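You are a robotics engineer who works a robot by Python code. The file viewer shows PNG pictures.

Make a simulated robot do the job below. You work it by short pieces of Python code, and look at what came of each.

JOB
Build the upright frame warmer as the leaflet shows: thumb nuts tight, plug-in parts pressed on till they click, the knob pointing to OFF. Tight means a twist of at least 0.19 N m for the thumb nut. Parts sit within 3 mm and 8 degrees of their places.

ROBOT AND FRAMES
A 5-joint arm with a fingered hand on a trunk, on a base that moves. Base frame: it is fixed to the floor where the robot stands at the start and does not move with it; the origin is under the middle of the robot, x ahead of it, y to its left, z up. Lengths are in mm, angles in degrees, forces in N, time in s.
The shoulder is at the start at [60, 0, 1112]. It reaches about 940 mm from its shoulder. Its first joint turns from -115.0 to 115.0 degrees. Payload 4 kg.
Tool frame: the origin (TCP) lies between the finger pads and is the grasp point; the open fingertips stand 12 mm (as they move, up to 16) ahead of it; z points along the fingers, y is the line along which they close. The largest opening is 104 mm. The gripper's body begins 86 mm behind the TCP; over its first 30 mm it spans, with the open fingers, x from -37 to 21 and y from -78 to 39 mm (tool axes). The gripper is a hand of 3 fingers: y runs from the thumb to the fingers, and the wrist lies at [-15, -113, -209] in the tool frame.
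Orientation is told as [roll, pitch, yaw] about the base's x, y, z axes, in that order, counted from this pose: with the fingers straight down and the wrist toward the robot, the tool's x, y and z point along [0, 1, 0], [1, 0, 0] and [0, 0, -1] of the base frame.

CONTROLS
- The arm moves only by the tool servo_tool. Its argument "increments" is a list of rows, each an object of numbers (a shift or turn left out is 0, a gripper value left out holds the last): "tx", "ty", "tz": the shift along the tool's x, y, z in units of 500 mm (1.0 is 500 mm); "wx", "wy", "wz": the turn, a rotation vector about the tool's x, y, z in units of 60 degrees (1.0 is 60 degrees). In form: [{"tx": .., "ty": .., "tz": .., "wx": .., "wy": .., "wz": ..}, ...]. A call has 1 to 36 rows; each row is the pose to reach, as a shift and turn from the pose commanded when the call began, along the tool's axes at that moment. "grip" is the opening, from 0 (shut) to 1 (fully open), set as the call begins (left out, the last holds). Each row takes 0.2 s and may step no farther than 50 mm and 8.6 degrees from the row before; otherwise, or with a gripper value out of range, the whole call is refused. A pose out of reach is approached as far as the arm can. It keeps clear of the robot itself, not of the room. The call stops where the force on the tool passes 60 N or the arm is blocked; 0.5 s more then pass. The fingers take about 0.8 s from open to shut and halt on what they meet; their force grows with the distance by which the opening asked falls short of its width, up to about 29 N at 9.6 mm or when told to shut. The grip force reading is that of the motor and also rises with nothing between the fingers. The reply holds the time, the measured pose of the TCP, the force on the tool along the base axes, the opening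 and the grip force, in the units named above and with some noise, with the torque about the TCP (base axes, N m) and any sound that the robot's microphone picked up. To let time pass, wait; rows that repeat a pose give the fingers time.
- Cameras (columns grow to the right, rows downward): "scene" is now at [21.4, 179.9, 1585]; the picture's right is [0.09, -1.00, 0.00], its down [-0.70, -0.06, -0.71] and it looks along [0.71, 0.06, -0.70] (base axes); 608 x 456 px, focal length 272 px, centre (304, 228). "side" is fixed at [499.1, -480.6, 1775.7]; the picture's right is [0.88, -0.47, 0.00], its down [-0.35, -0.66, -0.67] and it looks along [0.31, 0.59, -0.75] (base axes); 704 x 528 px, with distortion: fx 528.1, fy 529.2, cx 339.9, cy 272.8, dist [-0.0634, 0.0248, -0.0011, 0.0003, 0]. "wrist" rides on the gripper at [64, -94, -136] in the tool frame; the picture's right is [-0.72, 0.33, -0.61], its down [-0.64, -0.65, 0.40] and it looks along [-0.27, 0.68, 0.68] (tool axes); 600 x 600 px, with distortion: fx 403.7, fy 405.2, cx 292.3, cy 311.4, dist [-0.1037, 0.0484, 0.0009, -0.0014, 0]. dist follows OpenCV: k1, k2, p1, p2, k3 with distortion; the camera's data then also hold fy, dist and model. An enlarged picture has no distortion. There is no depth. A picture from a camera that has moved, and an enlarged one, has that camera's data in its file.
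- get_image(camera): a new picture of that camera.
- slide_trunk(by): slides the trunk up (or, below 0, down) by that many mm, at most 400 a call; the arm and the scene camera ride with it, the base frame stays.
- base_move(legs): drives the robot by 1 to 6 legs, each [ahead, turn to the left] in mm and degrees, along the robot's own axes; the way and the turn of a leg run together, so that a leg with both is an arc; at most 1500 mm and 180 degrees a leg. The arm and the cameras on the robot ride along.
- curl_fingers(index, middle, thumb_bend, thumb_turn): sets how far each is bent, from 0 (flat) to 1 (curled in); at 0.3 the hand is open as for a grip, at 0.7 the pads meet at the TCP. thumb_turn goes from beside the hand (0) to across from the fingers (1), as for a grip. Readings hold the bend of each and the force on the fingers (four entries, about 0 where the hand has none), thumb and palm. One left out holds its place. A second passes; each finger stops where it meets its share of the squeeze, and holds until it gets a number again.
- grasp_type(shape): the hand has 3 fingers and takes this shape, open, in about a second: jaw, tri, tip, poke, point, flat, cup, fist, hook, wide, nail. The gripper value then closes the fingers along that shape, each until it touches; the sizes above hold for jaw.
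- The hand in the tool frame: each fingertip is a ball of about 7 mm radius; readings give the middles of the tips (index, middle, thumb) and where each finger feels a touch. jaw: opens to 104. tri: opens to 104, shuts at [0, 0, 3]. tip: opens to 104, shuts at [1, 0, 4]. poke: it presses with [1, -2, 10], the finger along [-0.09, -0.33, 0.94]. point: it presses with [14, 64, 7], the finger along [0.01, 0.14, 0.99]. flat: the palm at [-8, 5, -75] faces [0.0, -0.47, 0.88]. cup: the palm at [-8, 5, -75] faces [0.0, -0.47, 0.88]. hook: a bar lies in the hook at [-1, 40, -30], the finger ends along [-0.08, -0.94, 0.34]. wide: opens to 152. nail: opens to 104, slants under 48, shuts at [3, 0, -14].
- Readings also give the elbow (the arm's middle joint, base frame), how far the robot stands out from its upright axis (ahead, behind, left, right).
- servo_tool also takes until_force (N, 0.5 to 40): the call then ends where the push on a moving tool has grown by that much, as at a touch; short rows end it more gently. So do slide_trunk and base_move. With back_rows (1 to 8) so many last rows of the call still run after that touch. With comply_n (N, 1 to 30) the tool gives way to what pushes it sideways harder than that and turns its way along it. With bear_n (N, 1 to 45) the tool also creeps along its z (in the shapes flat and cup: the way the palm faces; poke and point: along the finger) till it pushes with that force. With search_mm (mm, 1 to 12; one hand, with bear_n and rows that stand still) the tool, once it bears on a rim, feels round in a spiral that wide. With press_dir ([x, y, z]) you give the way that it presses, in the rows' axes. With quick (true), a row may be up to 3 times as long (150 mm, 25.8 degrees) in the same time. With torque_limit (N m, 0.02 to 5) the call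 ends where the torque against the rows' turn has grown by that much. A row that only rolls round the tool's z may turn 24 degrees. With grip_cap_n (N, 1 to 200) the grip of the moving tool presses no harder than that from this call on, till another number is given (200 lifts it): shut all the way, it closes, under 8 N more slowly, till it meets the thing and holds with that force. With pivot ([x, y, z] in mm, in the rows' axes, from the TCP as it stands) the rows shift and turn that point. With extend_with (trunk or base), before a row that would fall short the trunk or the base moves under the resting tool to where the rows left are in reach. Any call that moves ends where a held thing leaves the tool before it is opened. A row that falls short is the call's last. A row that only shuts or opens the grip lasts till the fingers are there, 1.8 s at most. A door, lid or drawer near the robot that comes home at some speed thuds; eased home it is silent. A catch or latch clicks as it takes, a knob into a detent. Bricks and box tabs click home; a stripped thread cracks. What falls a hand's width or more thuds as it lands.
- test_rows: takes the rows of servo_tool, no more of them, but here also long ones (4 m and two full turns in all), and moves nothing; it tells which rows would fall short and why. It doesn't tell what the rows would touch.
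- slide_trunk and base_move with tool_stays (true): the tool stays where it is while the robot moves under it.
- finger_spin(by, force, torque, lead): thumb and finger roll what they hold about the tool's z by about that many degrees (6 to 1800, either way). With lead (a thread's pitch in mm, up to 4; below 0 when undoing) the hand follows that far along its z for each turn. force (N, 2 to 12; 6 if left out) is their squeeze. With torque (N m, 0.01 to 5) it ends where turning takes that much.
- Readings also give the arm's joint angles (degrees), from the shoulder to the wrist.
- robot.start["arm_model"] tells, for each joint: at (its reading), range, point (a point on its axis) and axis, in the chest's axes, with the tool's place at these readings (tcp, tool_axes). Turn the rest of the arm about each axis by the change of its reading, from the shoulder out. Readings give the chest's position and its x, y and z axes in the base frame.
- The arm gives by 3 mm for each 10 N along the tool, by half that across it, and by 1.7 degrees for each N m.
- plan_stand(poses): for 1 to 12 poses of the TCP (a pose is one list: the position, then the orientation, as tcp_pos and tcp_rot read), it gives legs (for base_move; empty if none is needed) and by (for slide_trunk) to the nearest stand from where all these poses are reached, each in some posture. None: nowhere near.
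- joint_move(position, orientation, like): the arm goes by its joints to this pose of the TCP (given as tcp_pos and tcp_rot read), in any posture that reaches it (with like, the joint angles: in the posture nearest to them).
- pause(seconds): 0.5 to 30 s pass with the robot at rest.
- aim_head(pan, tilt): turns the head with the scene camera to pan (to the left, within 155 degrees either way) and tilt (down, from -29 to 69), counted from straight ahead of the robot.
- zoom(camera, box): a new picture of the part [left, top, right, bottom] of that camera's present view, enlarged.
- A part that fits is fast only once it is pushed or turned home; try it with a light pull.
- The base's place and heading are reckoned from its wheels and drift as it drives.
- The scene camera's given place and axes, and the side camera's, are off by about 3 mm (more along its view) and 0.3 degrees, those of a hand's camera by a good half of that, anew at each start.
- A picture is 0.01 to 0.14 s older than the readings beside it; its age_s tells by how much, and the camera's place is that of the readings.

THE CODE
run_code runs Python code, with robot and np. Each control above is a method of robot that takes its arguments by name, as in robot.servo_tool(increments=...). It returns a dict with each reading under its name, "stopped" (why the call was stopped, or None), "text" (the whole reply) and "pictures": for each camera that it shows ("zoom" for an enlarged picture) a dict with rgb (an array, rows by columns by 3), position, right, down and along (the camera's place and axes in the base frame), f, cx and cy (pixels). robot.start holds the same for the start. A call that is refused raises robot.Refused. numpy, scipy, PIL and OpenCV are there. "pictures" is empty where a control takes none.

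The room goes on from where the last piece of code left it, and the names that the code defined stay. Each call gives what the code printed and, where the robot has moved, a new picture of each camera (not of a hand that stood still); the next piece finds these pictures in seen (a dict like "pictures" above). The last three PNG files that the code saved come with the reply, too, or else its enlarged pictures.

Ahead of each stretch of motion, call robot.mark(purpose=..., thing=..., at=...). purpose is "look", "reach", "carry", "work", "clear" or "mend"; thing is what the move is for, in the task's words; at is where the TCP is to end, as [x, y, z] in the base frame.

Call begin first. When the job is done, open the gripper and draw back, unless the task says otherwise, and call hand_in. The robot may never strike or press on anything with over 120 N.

Request:
begin()

```text
The code runs in /workdir/runs/start0.
time: 0.0
tcp_pos: [588.1, -331.9, 1020.6]
tcp_rot: [0.3, -0.1, -34.1]
contact_force: [-0.5, 0.3, 0.0]
ft_torque: [0.01, -0.01, -0.03]
gripper_width: 103.6
grip_force: 0.1
shape: jaw
bend: [0.3, 0.3, 0.3, 0.97]
finger forces: [0.0, 0.0, 0.0, 0.0, 0.1, 0.0]
fingertips: [[6.7, 58.6, 3.2], [-10.9, 59.2, 4.1], [0.6, -59.0, 2.6]]
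joint angles: [33.7, 28.2, 0.0, 95.3, 0.0, 19.5, 0.6]
elbow: [221.2, -104.3, 1391.5]
trunk travel left (down, up): [-625.0, 365.0]
robot x, y, heading: [2.1, -4.0, -0.0]
stands out: [650.0, 286.0, 326.0, 392.0]
chest position: [0.3, -1.0, 1111.7]
chest axes: [[1.0, 0.0, 0.0], [0.0, 1.0, 0.0], [0.0, 0.0, 1.0]]
head pan, tilt: [5.0, 44.6]
at 0 s; pictures: scene, wrist, side
```

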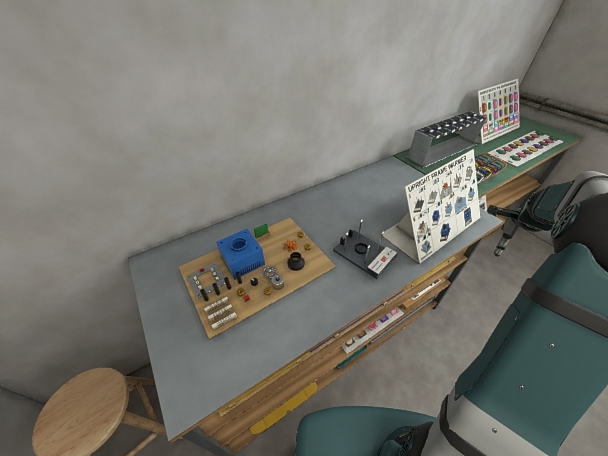

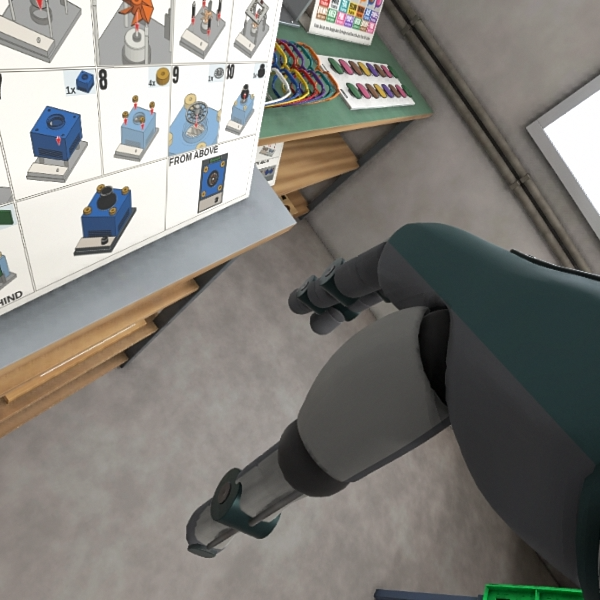

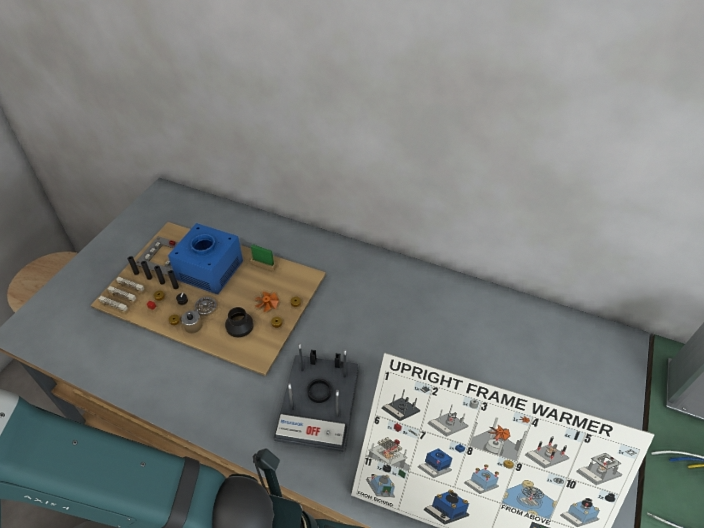

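```python
from PIL import Image
import cv2, json
print(robot.start.keys())
print(robot.start['arm_model'])
def Z(cam, box, name=None):
    r=robot.zoom(camera=cam, box=box)
    p=r['pictures']['zoom']
    if name: Image.fromarray(p['rgb']).save(name)
    return p
p=Z('side',[345,345,660,528],'a.png')
print(p['rgb'].shape, {k:v for k,v in p.items() if k!='rgb'})
p=Z('side',[80,210,340,390],'b.png')
p=Z('scene',[395,140,495,270],'c.png')
```

```text
dict_keys(['stopped', 'text', 'time', 'tcp_pos', 'tcp_rot', 'contact_force', 'ft_torque', 'gripper_width', 'grip_force', 'shape', 'bend', 'finger forces', 'fingertips', 'joint angles', 'elbow', 'trunk travel left (down, up)', 'robot x, y, heading', 'stands out', 'chest position', 'chest axes', 'head pan, tilt', 'pictures', 'arm_model'])
{'at': [33.68, 28.24, 0.0, 95.29, 0.0, 19.47, 0.57], 'range': [[-112.0, 112.0], [-18.0, 155.0], [0.0, 0.0], [2.0, 147.0], [0.0, 0.0], [-115.0, 115.0], [-172.0, 172.0]], 'point': [[60.0, 0.0, -99.9], [60.0, 0.0, 0.1], [100.1, -26.7, 89.8], [221.0, -107.3, 281.4], [316.9, -171.2, 249.8], [484.2, -282.7, 116.7], [519.2, -306.0, 60.7]], 'axis': [[0.0, 0.0, -1.0], [0.5545, 0.8322, 0.0], [0.0, 0.0, 0.0], [0.5545, 0.8322, 0.0], [0.0, 0.0, 0.0], [0.5545, 0.8322, 0.0], [0.5008, -0.3337, -0.7986]], 'slides': [False, False, False, False, False, False, False], 'tcp': [587.3, -332.8, -92.5], 'tool_axes': [[0.5611, 0.8277, 0.0059], [0.8278, -0.5611, 0.0], [0.0034, 0.0049, -1.0]]}
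(525, 704, 3) {'position': array([ 499.1, -480.6, 1775.7]), 'right': array([ 0.8811, -0.473 ,  0.    ]), 'down': array([-0.3531, -0.6578, -0.6653]), 'along': array([ 0.3147,  0.5861, -0.7466]), 'f': 1143.3, 'cx': -11.1, 'cy': -85.2, 'age_s': 0.043}
at 0 s; pictures: a.png, b.png, c.png
```

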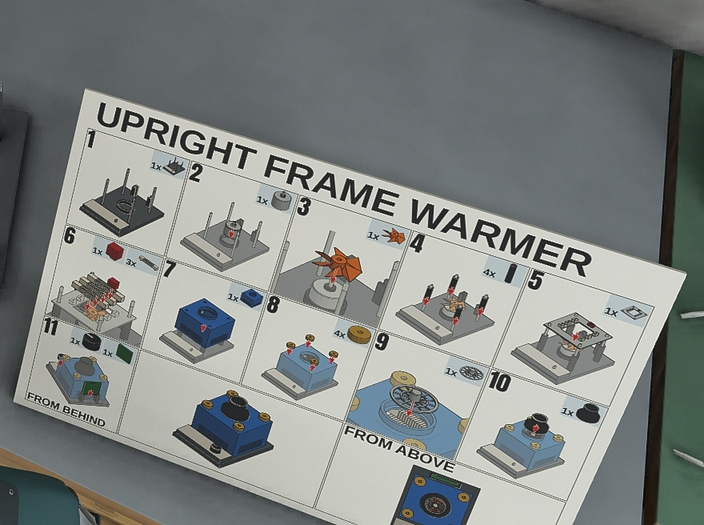

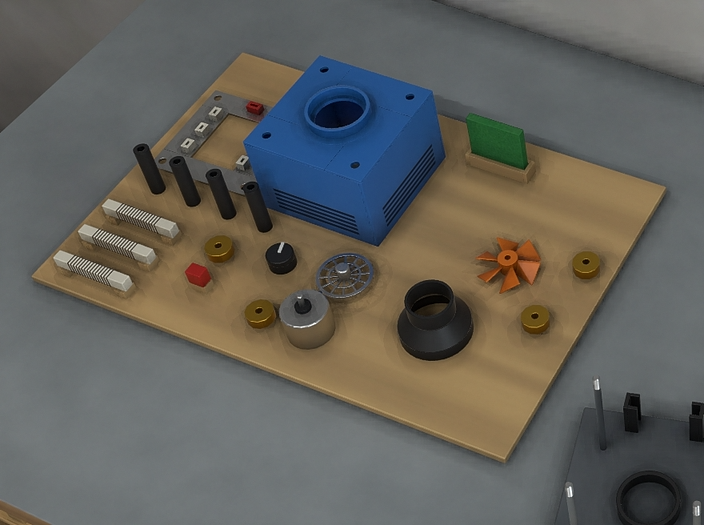

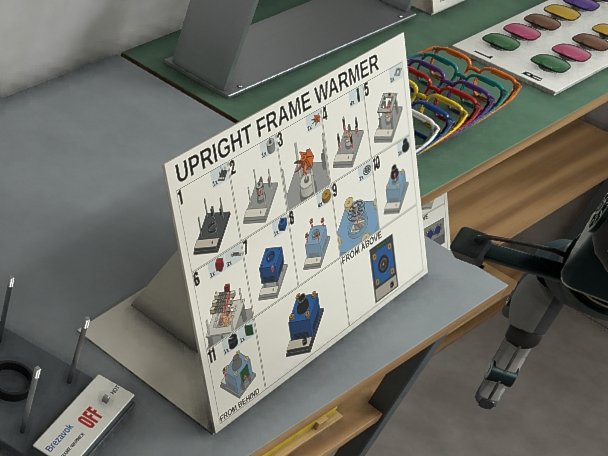

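```python
p=Z('side',[372,370,478,450],'a.png')
p=Z('side',[470,395,576,475],'b.png')
p=Z('side',[545,415,651,495],'c.png')
```

```text
at 0 s; pictures: a.png, b.png, c.png
```

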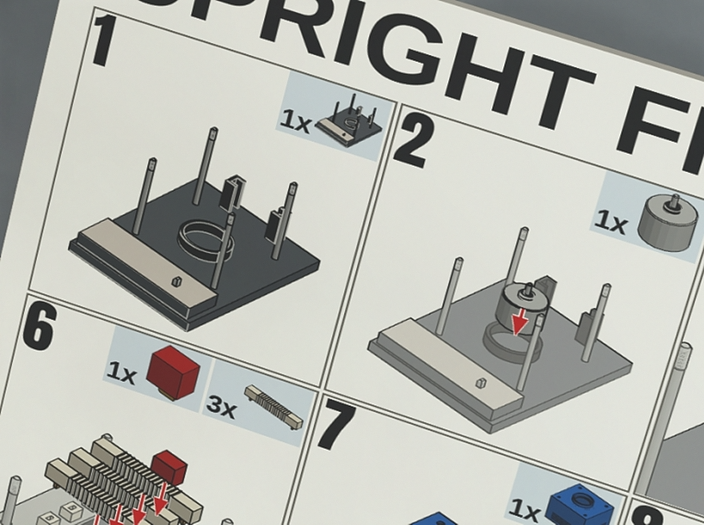

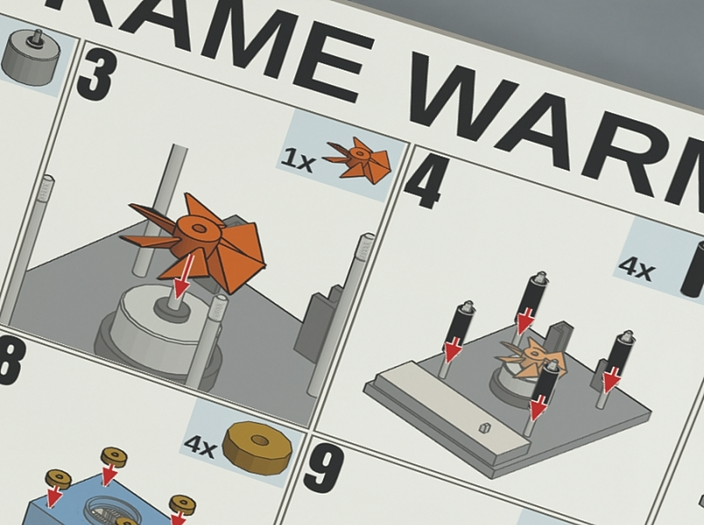

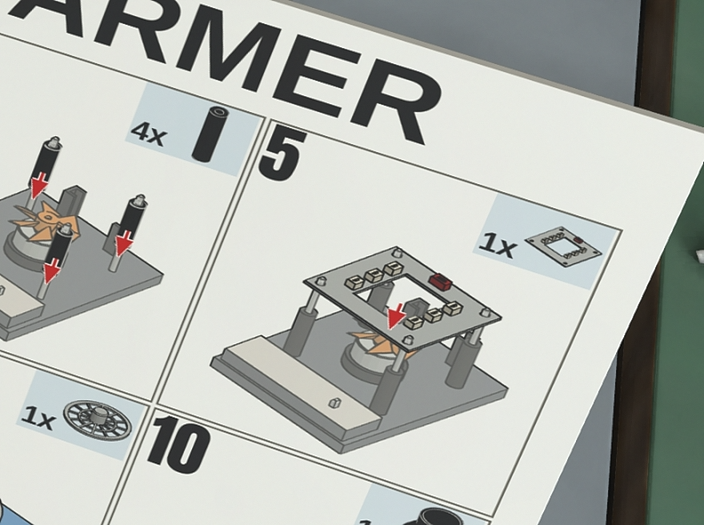

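```python
p=Z('side',[350,420,456,510],'a.png')
p=Z('side',[455,445,561,525],'b.png')
p=Z('wrist',[0,60,300,330],'c.png')
```

```text
at 0 s; pictures: a.png, b.png, c.png
```

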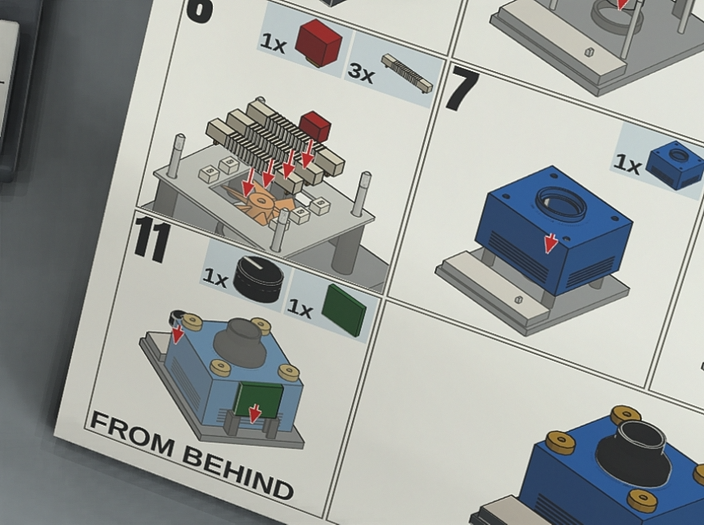

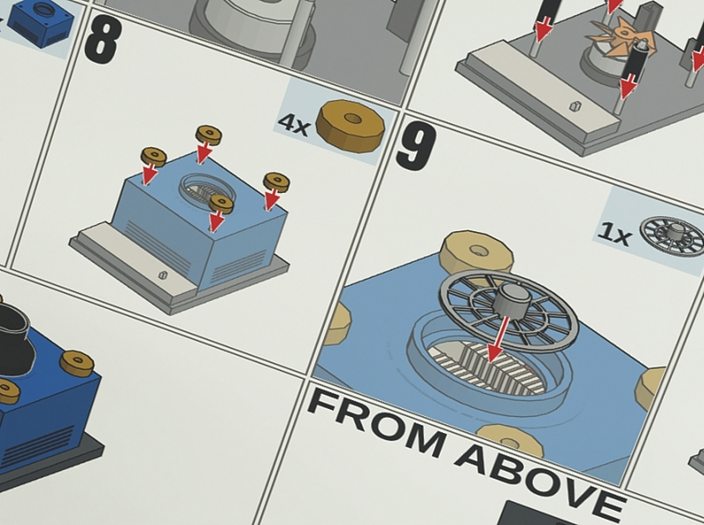

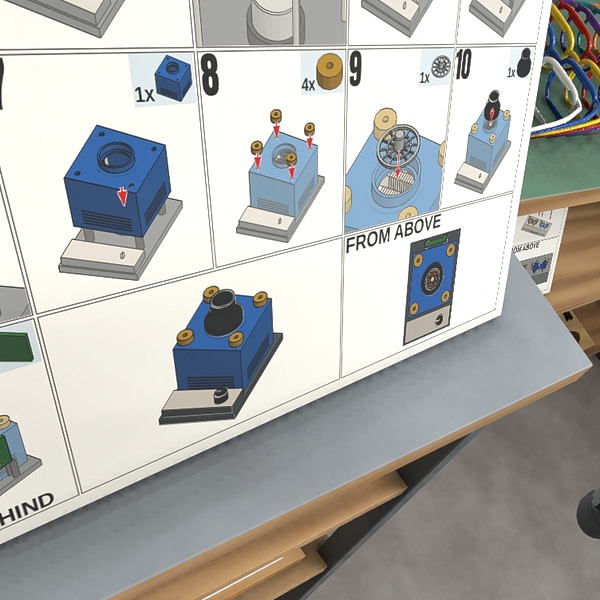

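```python
p=Z('wrist',[165,140,265,240],'a.png')
p=Z('wrist',[55,165,155,265],'b.png')
p=Z('side',[255,335,385,455],'c.png')
```

```text
at 0 s; pictures: a.png, b.png, c.png
```

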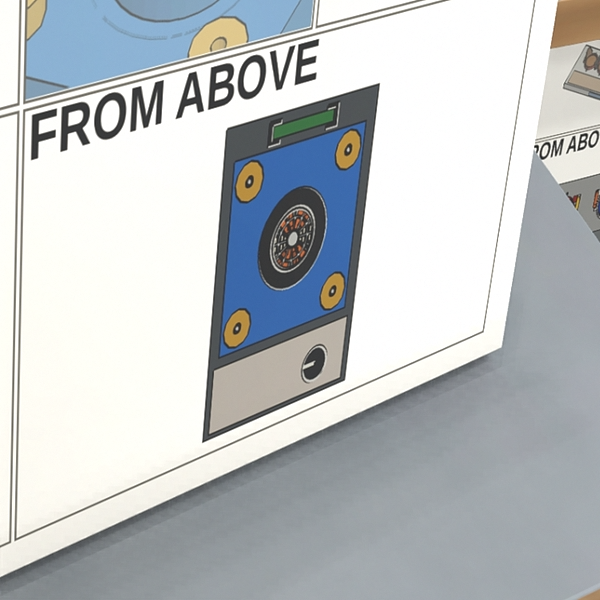

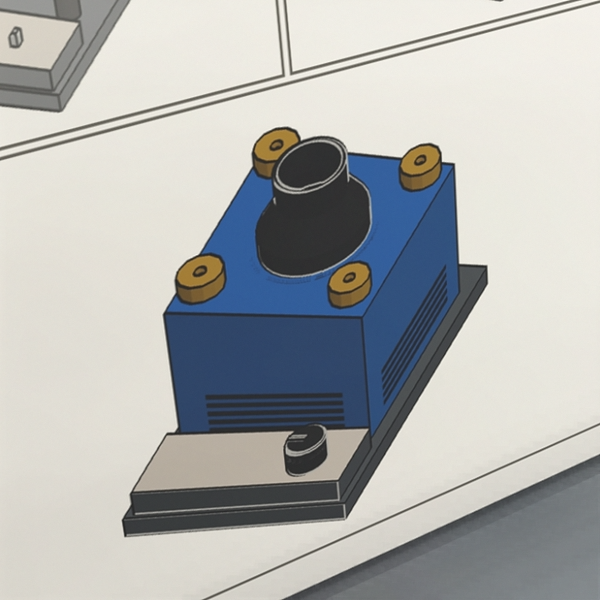

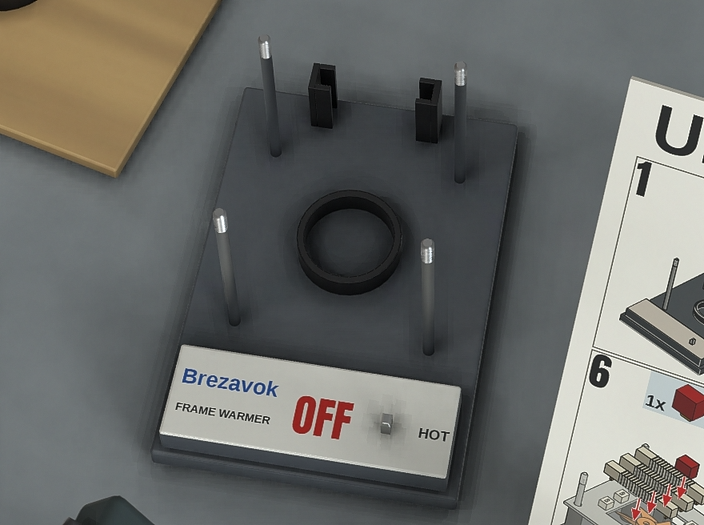

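```python
p=Z('scene',[170,210,345,345],'a.png')
p=Z('scene',[320,210,410,285],'b.png')
p=Z('scene',[180,255,270,335],'c.png')
```

```text
at 0 s; pictures: a.png, b.png, c.png
```

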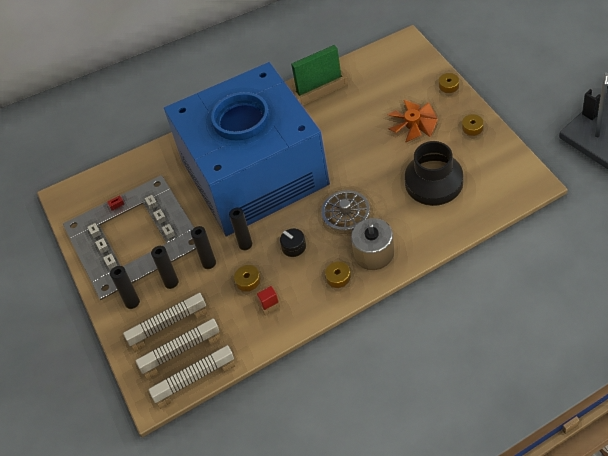

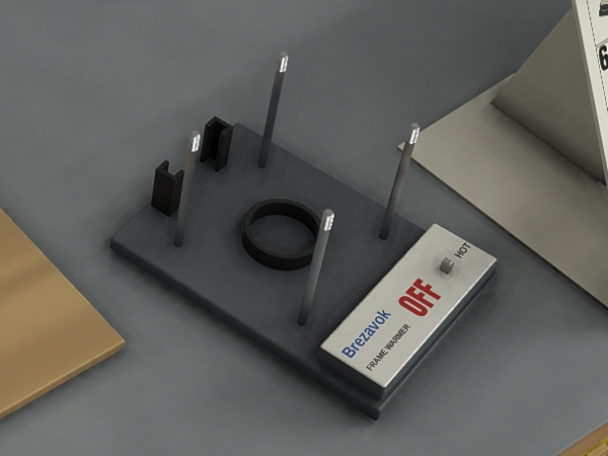

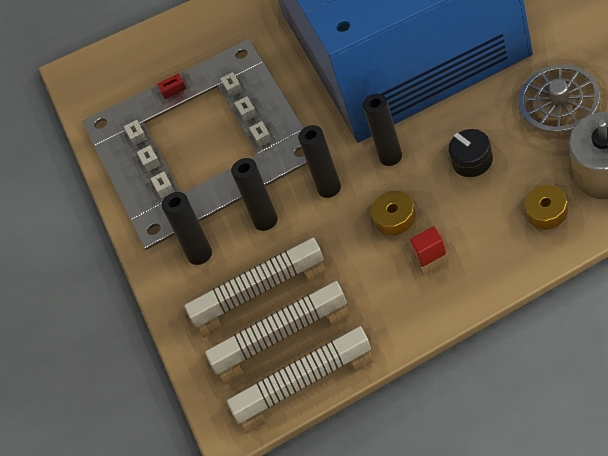

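```python
import pickle, os
from scipy.spatial.transform import Rotation as Rot
from scipy.optimize import least_squares
np.set_printoptions(precision=2, suppress=True, linewidth=160)
PICS={}
def Z(cam, box, name=None, save=True):
    r=robot.zoom(camera=cam, box=[float(b) for b in box])
    p=r['pictures']['zoom']
    if name:
        PICS[name]=p
        if save: Image.fromarray(p['rgb']).save(name+'.png')
    return p
def P_(p): return PICS[p] if isinstance(p,str) else p
def camR(p): 
    return np.array([p['right'],p['down'],p['along']],float)
def ray(p,u,v):
    p=P_(p)
    if p.get('dist') is not None and np.any(p['dist']):
        K=np.array([[p['f'],0,p['cx']],[0,p.get('fy',p['f']),p['cy']],[0,0,1]])
        x,y=cv2.undistortPoints(np.array([[[u,v]]],float),K,np.array(p['dist'],float))[0,0]
    else:
        x=(u-p['cx'])/p['f']; y=(v-p['cy'])/p.get('fy',p['f'])
    d=camR(p).T@np.array([x,y,1.]); return np.array(p['position'],float), d/np.linalg.norm(d)
def proj(p,X):
    p=P_(p); X=np.atleast_2d(np.array(X,float))
    c=(X-np.array(p['position']))@camR(p).T
    x=c[:,0]/c[:,2]; y=c[:,1]/c[:,2]
    if p.get('dist') is not None and np.any(p['dist']):
        k1,k2,p1,p2,k3=p['dist']; r2=x*x+y*y; g=1+k1*r2+k2*r2**2+k3*r2**3
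        x,y=x*g+2*p1*x*y+p2*(r2+2*x*x), y*g+p1*(r2+2*y*y)+2*p2*x*y
    o=np.c_[p['f']*x+p['cx'], p.get('fy',p['f'])*y+p['cy']]
    return o[0] if len(o)==1 else o
def onz(p,u,v,z):
    o,d=ray(p,u,v); return o+d*(z-o[2])/d[2]
def tri(*obs):
    A=np.zeros((3,3)); b=np.zeros(3); rs=[]
    for p,u,v in obs:
        o,d=ray(p,u,v); M=np.eye(3)-np.outer(d,d); A+=M; b+=M@o; rs.append((M,o))
    X=np.linalg.solve(A,b); return X, np.array([np.linalg.norm(M@(X-o)) for M,o in rs])
p=Z('side',[258,338,375,426],'sb1'); print(p['f'],p['cx'],p['cy'],p['rgb'].shape)
p=Z('side',[258,372,375,460],'sb2')
p=Z('scene',[315,211,416,287],'cb1'); print(p['f'],p['cx'],p['cy'],p['rgb'].shape)
print({k:v for k,v in robot.start['pictures']['wrist'].items() if k!='rgb'})
```

```text
3117.4 491.3 -385.0 (525, 704, 3)
1629.3 -65.0 102.0 (456, 608, 3)
{'position': array([ 544. , -227.4, 1155.5]), 'right': array([-0.14, -0.78,  0.61]), 'down': array([-0.9 , -0.16, -0.41]), 'along': array([ 0.42, -0.6 , -0.68]), 'f': 403.7, 'cx': 292.3, 'cy': 311.4, 'fy': 405.2, 'dist': array([-0.1 ,  0.05,  0.  , -0.  ,  0.  ]), 'model': 'radial', 'age_s': 0.027}
at 0 s; pictures: sb1.png, sb2.png, cb1.png
```

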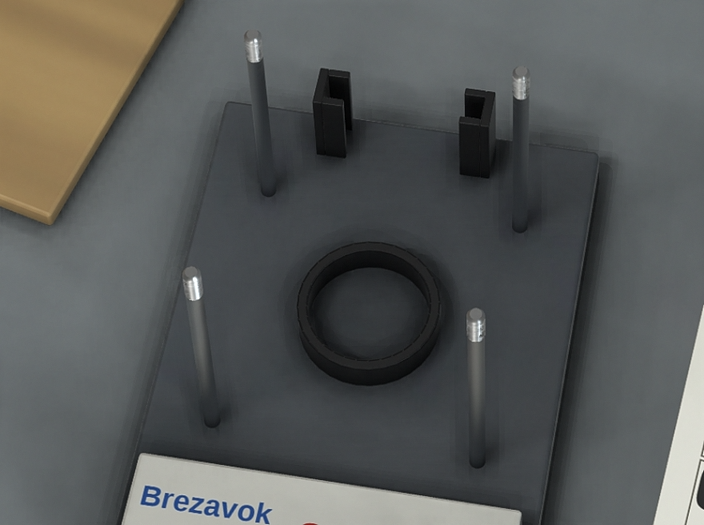

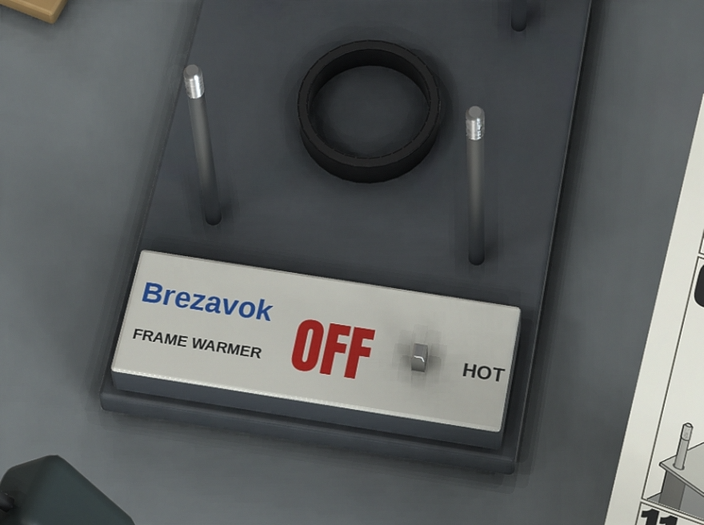

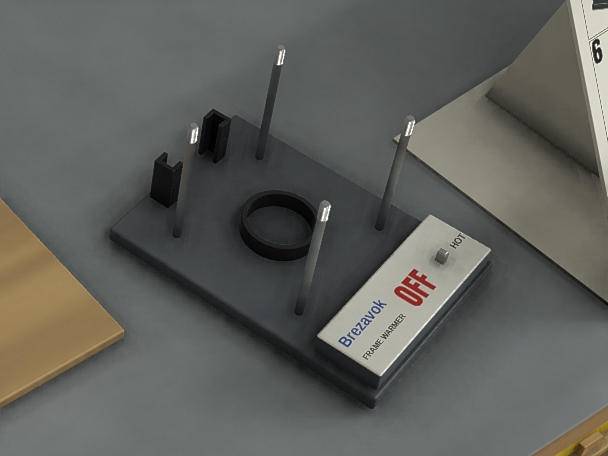

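```python
p=Z('side',[85,235,202,323],'sp1')
p=Z('side',[155,212,272,300],'sp2')
p=Z('side',[195,272,312,360],'sp3')
```

```text
at 0 s; pictures: sp1.png, sp2.png, sp3.png
```

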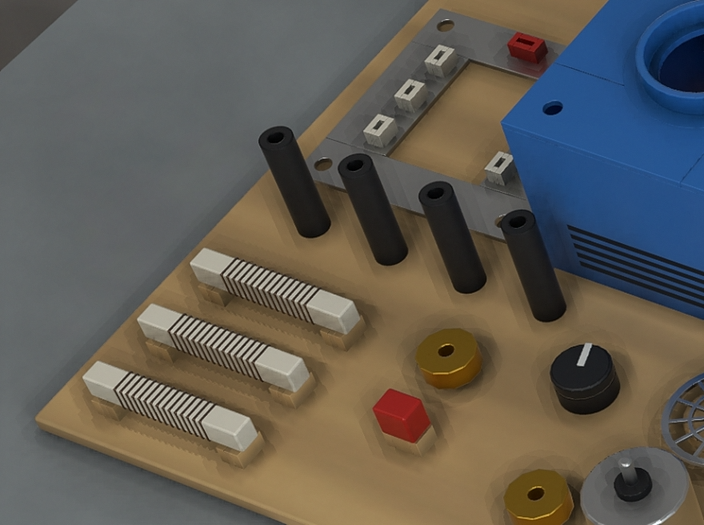

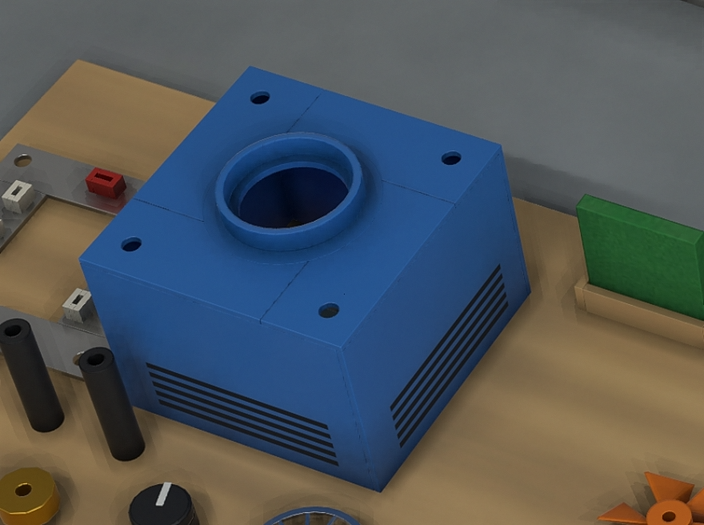

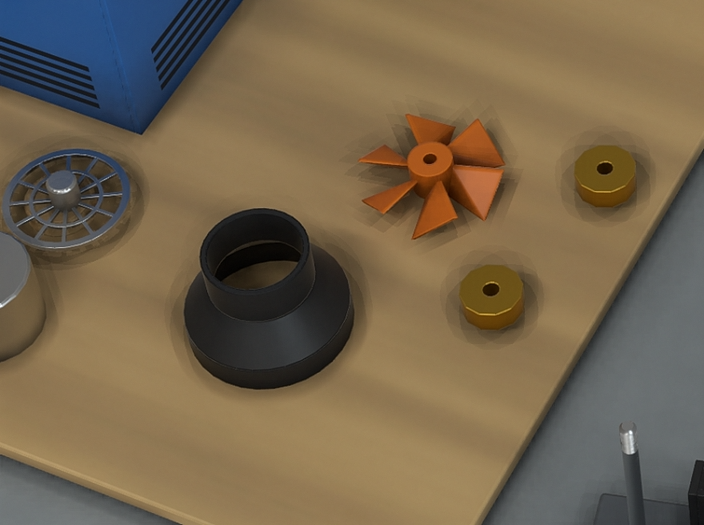

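```python
p=Z('scene',[172,260,273,336],'cp1')
p=Z('scene',[205,215,306,291],'cp2')
p=Z('scene',[240,225,341,301],'cp3')
```

```text
at 0 s; pictures: cp1.png, cp2.png, cp3.png
```

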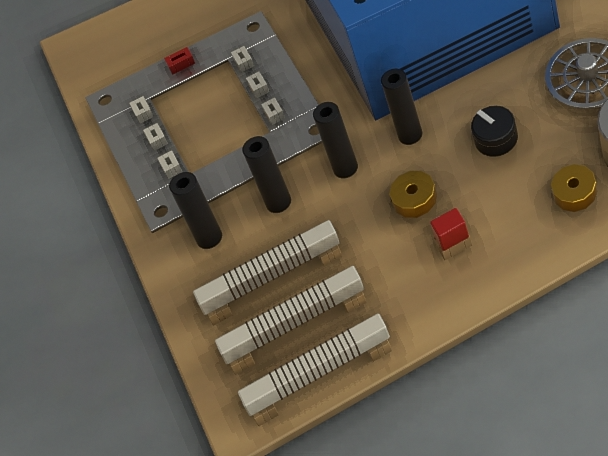

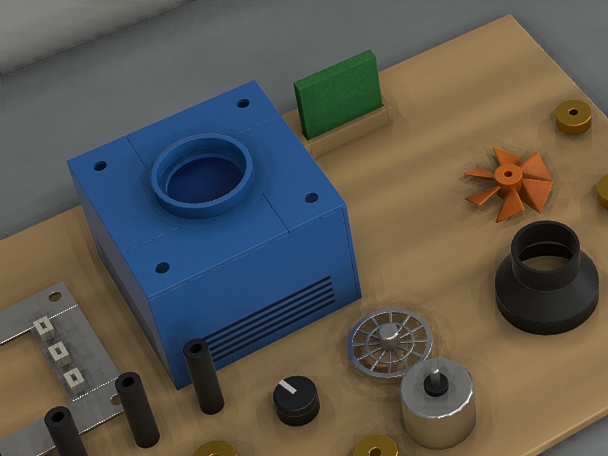

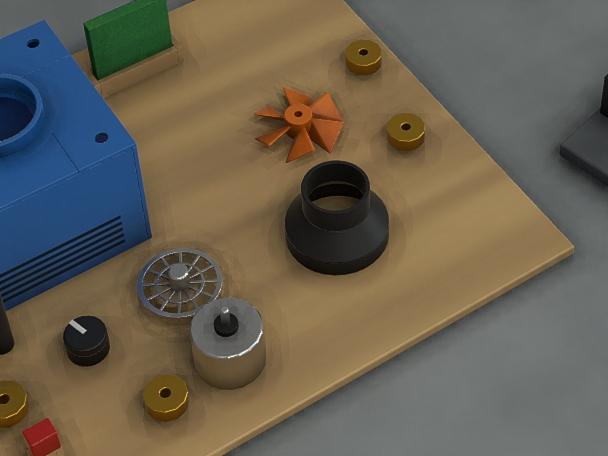

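```python
p=Z('side',[140,270,257,358],'sp4')
p=Z('side',[215,225,332,313],'sp5')
p=Z('side',[105,212,222,300],'sp6')
OBS={
'rodBL':[('sb1',253,35),('cb1',194,126)],
'rodBR':[('sb1',520,71),('cb1',282,48)],
'rodFL':[('sb1',191,271),('cb1',326,204)],
'rodFR':[('sb1',476,313),('cb1',411,119)],
'rodBL0':[('sb1',268,191),('cb1',177,234)],
'rodBR0':[('sb1',520,228),('cb1',260,156)],
'rodFL0':[('sb1',212,422),('cb1',299,312)],
'rodFR0':[('sb1',477,462),('cb1',379,227)],
'ring':[('sb1',369,305),('cb1',279,219)],
'panBL':[('sb2',142,250),('cb1',316,336)],
'panBR':[('sb2',521,307),('cb1',430,214)],
'panFL':[('sb2',111,369),('cb1',381,377)],
'panFR':[('sb2',501,431),('cb1',492,249)],
'shaft':[('sb2',419,351),('cb1',442,253)],
'baseBL':[('sb1',227,102),('cb1',110,231)],
'baseBR':[('sb1',599,153),('cb1',234,115)],
'boardFR':[('sb1',50,218),('cb1',124,333)],
'boardBL':[('sp2',78,60),('cp1',41,42)],
'sp1':[('sp1',276,137),('cp1',182,182)],
'sp2':[('sp1',355,165),('cp1',255,146)],
'sp3':[('sp1',436,193),('cp1',325,111)],
'sp4':[('sp1',517,221),('cp1',393,78)],
'nut1':[('sp1',446,351),('cp1',412,189)],
'nut2':[('sp1',536,493),('cp1',573,183)],
'nut3':[('sp3',491,289),('cp3',406,127)],
'nut4':[('sp3',605,168),('cp3',363,52)],
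'fan':[('sp3',429,159),('cp3',298,114)],
'noz':[('sp3',254,250),('cp3',335,187)],
'grille':[('sp3',61,182),('cp3',179,272)],
'knob':[('sp1',582,369),('cp1',493,124)],
'fuse':[('sp1',401,406),('cp1',449,222)],
'mshaft':[('sp1',626,463),('cp3',225,311)],
'hBL':[('sp2',260,98),('cp2',100,166)],
'hBR':[('sp2',451,158),('cp2',243,104)],
'hFL':[('sp2',131,245),('cp2',162,268)],
'hFR':[('sp2',329,311),('cp2',311,198)],
'hcBL':[('sp2',250,67),('cp2',67,161)],
'hcBR':[('sp2',501,145),('cp2',255,81)],
'hcFL':[('sp2',80,259),('cp2',148,297)],
'hcFR':[('sp2',343,348),('cp2',346,204)],
'hcFR0':[('sp2',381,491),('cp2',361,297)],
'pBL':[('sp1',446,25),('cp1',105,100)],
'pFL':[('sp1',323,164),('cp1',161,211)],
'pfuse':[('sp1',527,43),('cp1',179,57)],
'pL1':[('sp1',440,56),('cp1',139,106)],
'pL2':[('sp1',410,90),('cp1',153,132)],
'pL3':[('sp1',380,126),('cp1',168,160)],
'pR3':[('sp1',499,163),('cp1',272,108)],
}
T0={}
for k,o in OBS.items():
    X,e=tri(*o); T0[k]=X; print(k,X,e)
```

```text
rodBL [711.41  84.53 892.94] [1.94 1.94]
rodBR [783.81  28.29 894.1 ] [1.87 1.87]
rodFL [655.1   11.64 893.57] [1.73 1.73]
rodFR [728.29 -44.6  893.52] [1.74 1.74]
rodBL0 [711.21  84.06 794.46] [2.47 2.47]
rodBR0 [784.48  27.55 794.64] [2.7 2.7]
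rodFL0 [655.12  10.91 794.06] [2.43 2.43]
rodFR0 [728.37 -45.06 794.31] [2.67 2.67]
ring [720.53  20.41 804.48] [2.63 2.63]
panBL [626.97   5.1  807.78] [2.35 2.35]
panBR [729.67 -74.08 808.82] [2.22 2.22]
panFL [600.34 -29.65 808.55] [1.84 1.84]
panFR [ 703.46 -108.7   809.01] [2.27 2.27]
shaft [691.14 -74.91 816.3 ] [2.23 2.23]
baseBL [714.26 126.95 790.74] [1.52 1.52]
baseBR [825.7   42.81 791.3 ] [2.33 2.33]
boardFR [638.28 116.87 783.82] [1.83 1.83]
boardBL [585.97 689.22 784.93] [1. 1.]
sp1 [463.48 540.9  841.28] [1.44 1.44]
sp2 [488.45 509.64 841.33] [1.56 1.56]
sp3 [513.74 478.76 841.12] [1.69 1.69]
sp4 [538.46 447.5  841.45] [1.53 1.53]
nut1 [494.56 432.31 800.16] [1.6 1.6]
nut2 [506.21 344.24 800.14] [1.52 1.52]
nut3 [713.97 226.06 800.3 ] [1.78 1.78]
nut4 [778.3  259.92 800.09] [2. 2.]
fan [717.86 296.21 801.47] [1.92 1.92]
noz [635.55 262.68 831.24] [1.64 1.64]
grille [583.92 349.68 806.57] [1.54 1.54]
knob [540.66 396.93 800.13] [1.63 1.63]
fuse [471.13 404.59 808.75] [1.47 1.47]
mshaft [540.33 313.67 833.6 ] [1.47 1.47]
hBL [638.76 525.44 874.42] [1.4 1.4]
hBR [696.47 454.05 874.34] [1.32 1.32]
hFL [566.85 467.88 874.47] [1.6 1.6]
hFR [624.82 396.41 874.29] [1.67 1.67]
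hcBL [641.07 546.08 874.19] [1.48 1.48]
hcBR [717.23 451.69 874.  ] [1.17 1.17]
hcFL [546.73 470.12 874.17] [1.52 1.52]
hcFR [623.22 375.86 873.23] [1.42 1.42]
hcFR0 [623.03 375.81 786.38] [1.67 1.67]
pBL [545.73 631.9  788.41] [0.98 0.98]
pFL [475.52 571.44 789.3 ] [1.24 1.24]
pfuse [574.41 595.39 795.84] [1.26 1.26]
pL1 [537.98 605.88 795.91] [1.46 1.46]
pL2 [520.71 590.73 796.54] [1.64 1.64]
pL3 [503.44 575.6  796.16] [1.68 1.68]
pR3 [542.84 528.14 796.87] [1.32 1.32]
at 0 s; pictures: sp4.png, sp5.png, sp6.png
```

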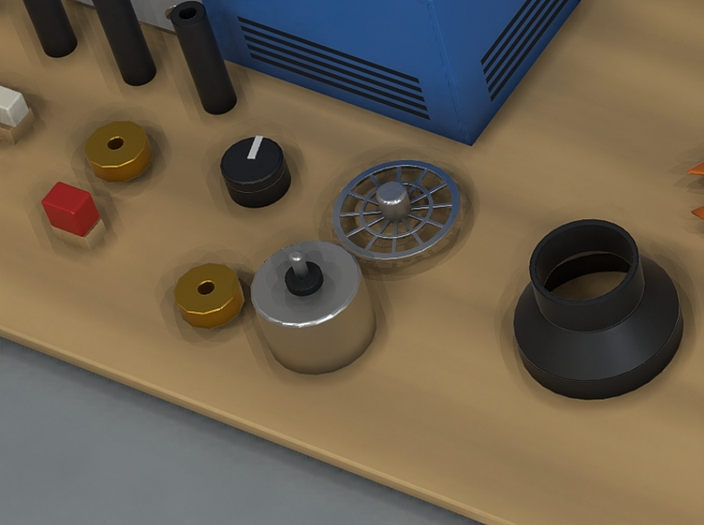

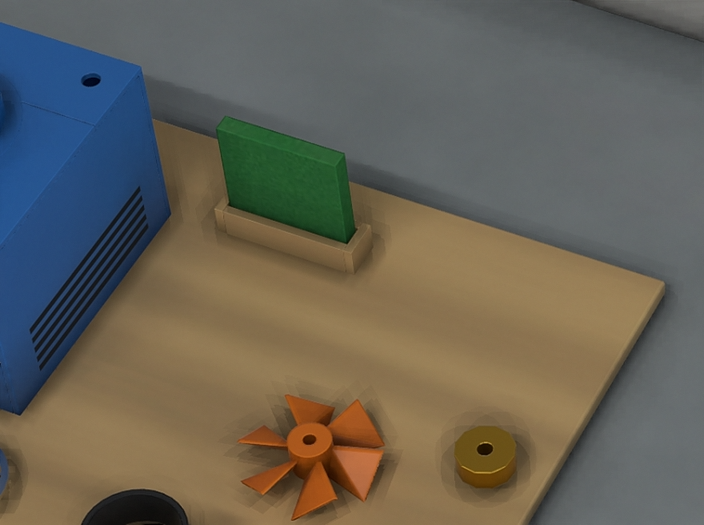

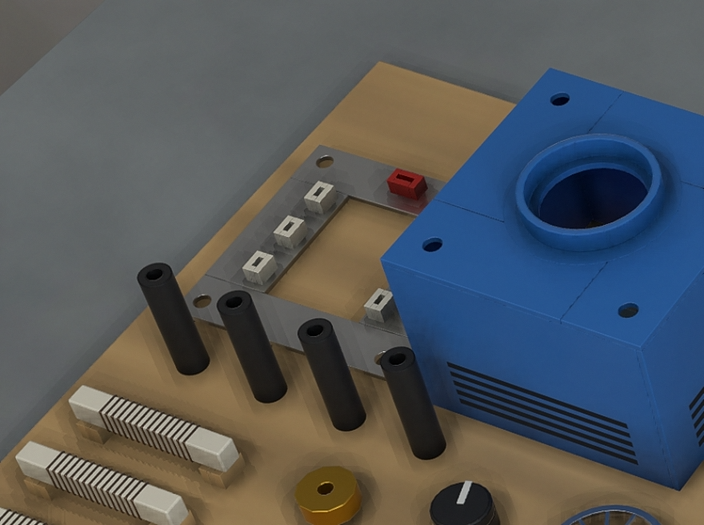

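```python
S0=robot.start['pictures']
PICS['scene0']=S0['scene']; PICS['side0']=S0['side']; PICS['wrist0']=S0['wrist']
TH=np.radians(38.7); U=np.array([np.sin(TH),-np.cos(TH),0]); V=np.array([np.cos(TH),np.sin(TH),0])
def uv(X): X=np.array(X,float); return np.array([X@U,X@V,X[2]])
for nm,(u,v) in dict(tFL=(168,441),tFR=(503,222),tBL=(128,257),tBR=(393,153)).items():
    print(nm,uv(onz('scene0',u,v,778)))
print('stool',uv(onz('scene0',80,420,600)),uv(onz('scene0',80,420,450)))
print('leaf TL',uv(tri(('scene0',404,187),('side0',384,353))[0]))
print('leaf TR',uv(tri(('scene0',473,149),('side0',654,434))[0]))
print('leaf BL',uv(tri(('scene0',419,263),('side0',351,495))[0]))
for k in T0: print(k,uv(T0[k]))
rs=[robot.get_image(camera='wrist') for i in range(4)]
print(rs[0]['text']); print(rs[0].keys())
for r in rs: print(r['pictures']['wrist']['position'], r['pictures']['wrist']['along'].tolist())
p=Z('scene',[470,160,608,280],'a')
p=Z('wrist',[150,220,450,580],'b')
p=Z('wrist',[350,450,600,600],'c')
```

```text
tFL [-336.42  393.01  778.  ]
tFR [1064.04  362.8   778.  ]
tBL [-319.56 1051.66  778.  ]
tBR [1110.35 1041.98  778.  ]
stool [-589.9   649.71  600.  ] [-660.39  728.97  450.  ]
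leaf TL [ 566.    560.75 1041.39]
leaf TR [ 987.05  579.17 1045.84]
leaf BL [574.46 409.31 784.96]
rodBL [378.83 608.06 892.94]
rodBR [468.  629.4 894.1]
rodFL [400.51 518.54 893.57]
rodFR [490.17 540.49 893.52]
rodBL0 [379.08 607.61 794.46]
rodBR0 [468.99 629.46 794.64]
rodFL0 [401.09 518.1  794.06]
rodFR0 [490.58 540.27 794.31]
ring [434.58 575.09 804.48]
panBL [388.03 492.49 807.78]
panBR [514.03 523.14 808.82]
panFL [398.5  449.99 808.55]
panFR [524.67 481.04 809.01]
shaft [490.59 492.54 816.3 ]
baseBL [347.51 636.81 790.74]
baseBR [482.85 671.17 791.3 ]
boardFR [307.87 571.21 783.82]
boardBL [-171.51  888.24  784.93]
sp1 [-132.35  699.9   841.28]
sp2 [-92.34 699.85 841.33]
sp3 [-52.43 700.28 841.12]
sp4 [-12.58 700.03 841.45]
nut1 [-28.17 656.27 800.16]
nut2 [ 47.85 610.29 800.14]
nut3 [269.98 698.54 800.3 ]
nut4 [283.77 769.92 800.09]
fan [217.66 745.44 801.47]
noz [192.37 660.24 831.24]
grille [ 92.19 674.35 806.57]
knob [ 28.26 670.12 800.13]
fuse [-21.19 620.65 808.75]
mshaft [ 93.04 617.81 833.6 ]
hBL [-10.69 827.04 874.42]
hBR [ 81.11 827.44 874.34]
hFL [-10.73 734.92 874.47]
hFR [ 81.29 735.48 874.29]
hcBL [-25.35 841.74 874.19]
hcBR [ 95.93 842.16 874.  ]
hcFL [-25.06 720.62 874.17]
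hcFR [ 96.33 721.39 873.23]
hcFR0 [ 96.25 721.2  786.38]
pBL [-151.93  820.99  788.41]
pFL [-148.65  728.4   789.3 ]
pfuse [-105.51  820.55  795.84]
pL1 [-136.48  798.68  795.91]
pL2 [-135.45  775.73  796.54]
pL3 [-134.45  752.79  796.16]
pR3 [-72.77 753.86 796.87]
taken
dict_keys(['stopped', 'text', 'taken', 'pictures'])
[ 544.  -227.4 1155.5] [0.4187, -0.6027, -0.6794]
[ 544.  -227.4 1155.5] [0.4187, -0.6027, -0.6794]
[ 544.  -227.4 1155.5] [0.4187, -0.6027, -0.6794]
[ 544.  -227.4 1155.5] [0.4187, -0.6027, -0.6794]
at 0 s; pictures: a.png, b.png, c.png
```

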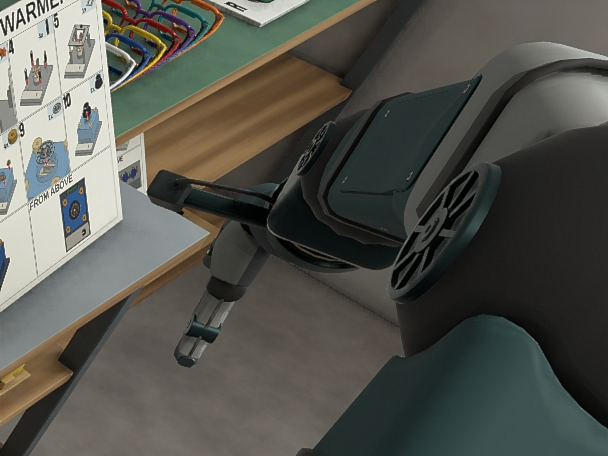

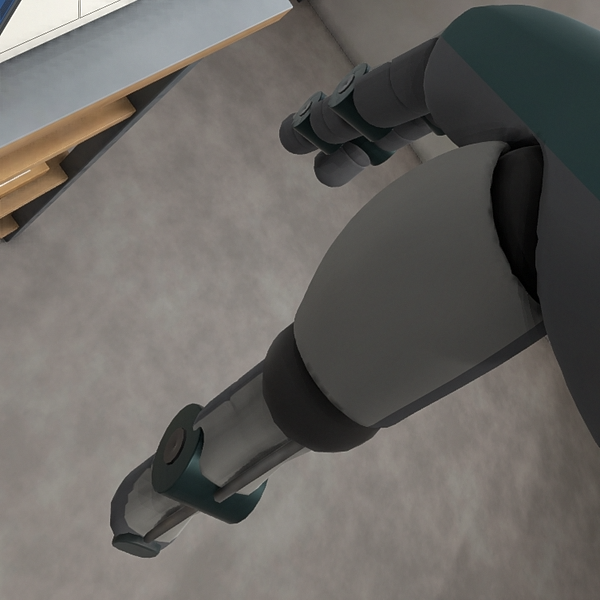

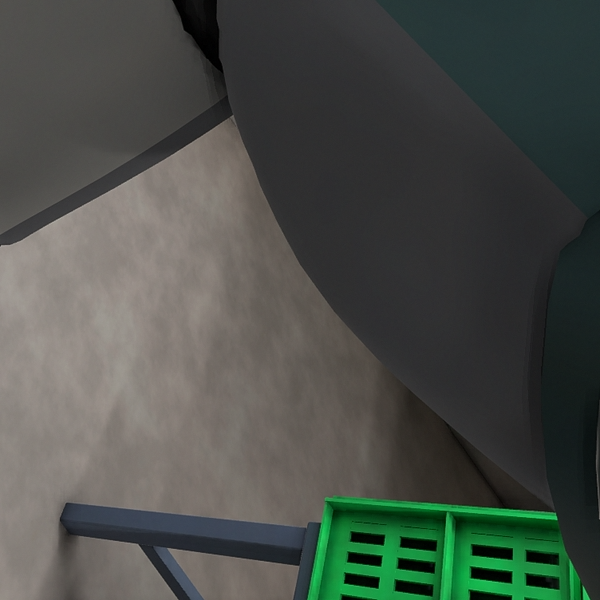

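```python
print('rack foot',uv(onz('c',62,520,0)), uv(onz('c',310,545,700)))
robot.mark(purpose='look',thing='floor along the table',at=[588,-332,1021])
r=robot.aim_head(pan=-75,tilt=69); print(r['text'])
```

```text
rack foot [1231.8 -758.9    0. ] [ 948.95 -342.07  700.  ]
time: 1.9
tcp_pos: [588.2, -331.9, 1020.6]
tcp_rot: [0.3, -0.1, -34.1]
contact_force: [0.6, 0.2, 0.0]
ft_torque: [-0.02, 0.01, 0.01]
gripper_width: 103.6
grip_force: 0.0
shape: jaw
bend: [0.3, 0.3, 0.3, 0.97]
finger forces: [0.1, 0.0, 0.1, 0.0, 0.0, 0.0]
fingertips: [[6.7, 58.6, 3.2], [-10.9, 59.2, 4.1], [0.6, -59.0, 2.6]]
joint angles: [33.7, 28.2, 0.0, 95.3, 0.0, 19.5, 0.6]
elbow: [221.2, -104.3, 1391.5]
trunk travel left (down, up): [-625.0, 365.0]
robot x, y, heading: [2.1, -4.0, -0.0]
stands out: [650.0, 286.0, 326.0, 392.0]
chest position: [0.3, -1.0, 1111.7]
chest axes: [[1.0, 0.0, 0.0], [0.0, 1.0, 0.0], [0.0, 0.0, 1.0]]
head pan, tilt: [-75.0, 68.7]
at 2 s; pictures: scene, wrist, side
```

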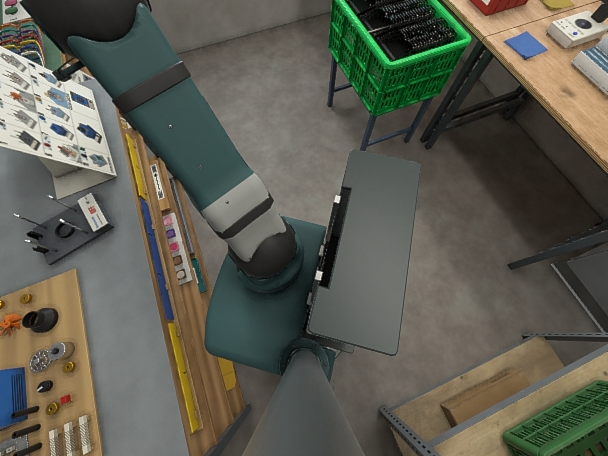

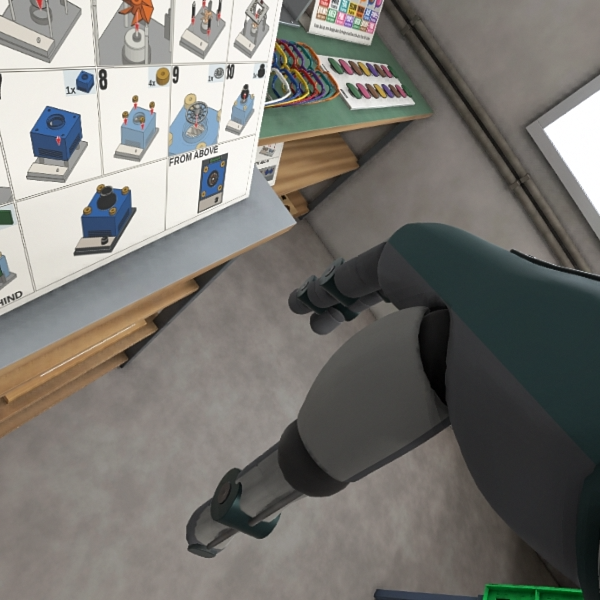

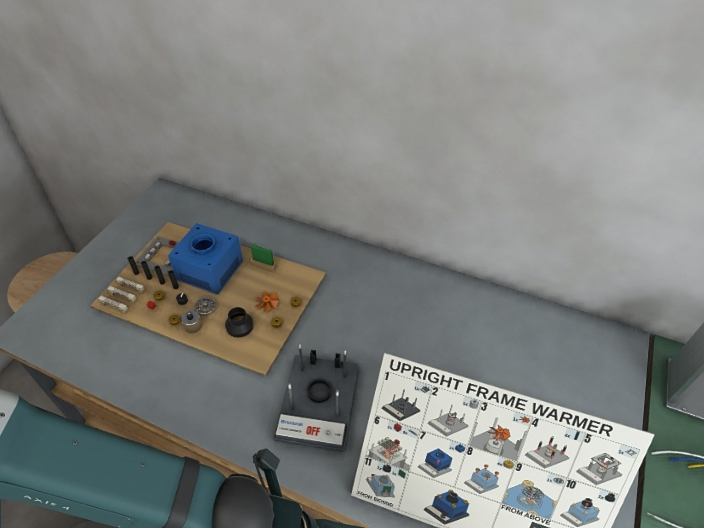

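```python
PICS['down']=seen['scene']
print({k:v for k,v in seen['scene'].items() if k!='rgb'})
for nm,(u,v,z) in dict(leg1=(330,105,0),leg2=(407,140,0),leg3=(362,155,0),cr1=(378,85,700),cr2=(470,37,700),cr3=(333,0,700),tab=(428,148,0),tab2=(510,267,0),shelf=(380,408,900),shelf2=(525,337,900),shelf3=(380,408,600),
   te1=(118,120,778),te2=(186,440,778),wall=(185,53,0),wall2=(325,22,0),tleg=(247,405,0)).items():
    print(nm,uv(onz('down',u,v,z)))
# expected outline of a base 326 wide
im=PICS['down']['rgb'].copy()
for z,c in ((0,(255,0,0)),(300,(255,255,0))):
    pts=proj('down',[[326*np.cos(a),326*np.sin(a),z] for a in np.linspace(0,6.3,60)])
    cv2.polylines(im,[pts.astype(np.int32)],False,c,1)
Image.fromarray(im).resize((1216,912)).save('a.png')
p=Z('scene',[190,130,440,400],'b')
print(robot.plan_stand(poses=[[720,20,820,0,0,52.3]]))
print(robot.plan_stand(poses=[[430,500,805,0,0,38.7]]))
```

```text
{'position': array([ -45.5,  118.8, 1555.6]), 'right': array([-0.97, -0.26,  0.  ]), 'down': array([-0.24,  0.9 , -0.36]), 'along': array([ 0.09, -0.35, -0.93]), 'f': 271.6, 'cx': 304.0, 'cy': 228.0, 'age_s': 0.019}
leg1 [1255.66 -778.78    0.  ]
leg2 [  748.79 -1135.19     0.  ]
leg3 [ 764.42 -785.7    -0.  ]
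cr1 [ 653.78 -645.75  700.  ]
cr2 [  745.33 -1186.15   700.  ]
cr3 [1248.69 -722.79  700.  ]
tab [  631.5  -1232.59     0.  ]
tab2 [ -273.   -1204.42     0.  ]
shelf [-314.83  -47.07  900.  ]
shelf2 [-326.92 -411.66  900.  ]
shelf3 [-403.45  -86.35  600.  ]
te1 [813.2  366.17 778.  ]
te2 [-223.1   387.32  778.  ]
wall [2234.93   68.49    0.  ]
wall2 [ 2122.59 -1148.18     0.  ]
tleg [-307.23  425.78    0.  ]
{'stopped': None, 'text': 'legs: [[0.0, -45.0], [530.3, 0.0], [0.0, 45.0]]\nby: 0.0', 'legs': [[0.0, -45.0], [530.3, 0.0], [0.0, 45.0]], 'by': 0.0, 'pictures': {}}
{'stopped': None, 'text': 'legs: [[0.0, -26.6], [-167.7, 0.0], [0.0, 26.6]]\nby: -100.0', 'legs': [[0.0, -26.6], [-167.7, 0.0], [0.0, 26.6]], 'by': -100.0, 'pictures': {}}
at 2 s; pictures: scene, wrist, side, a.png, b.png
```

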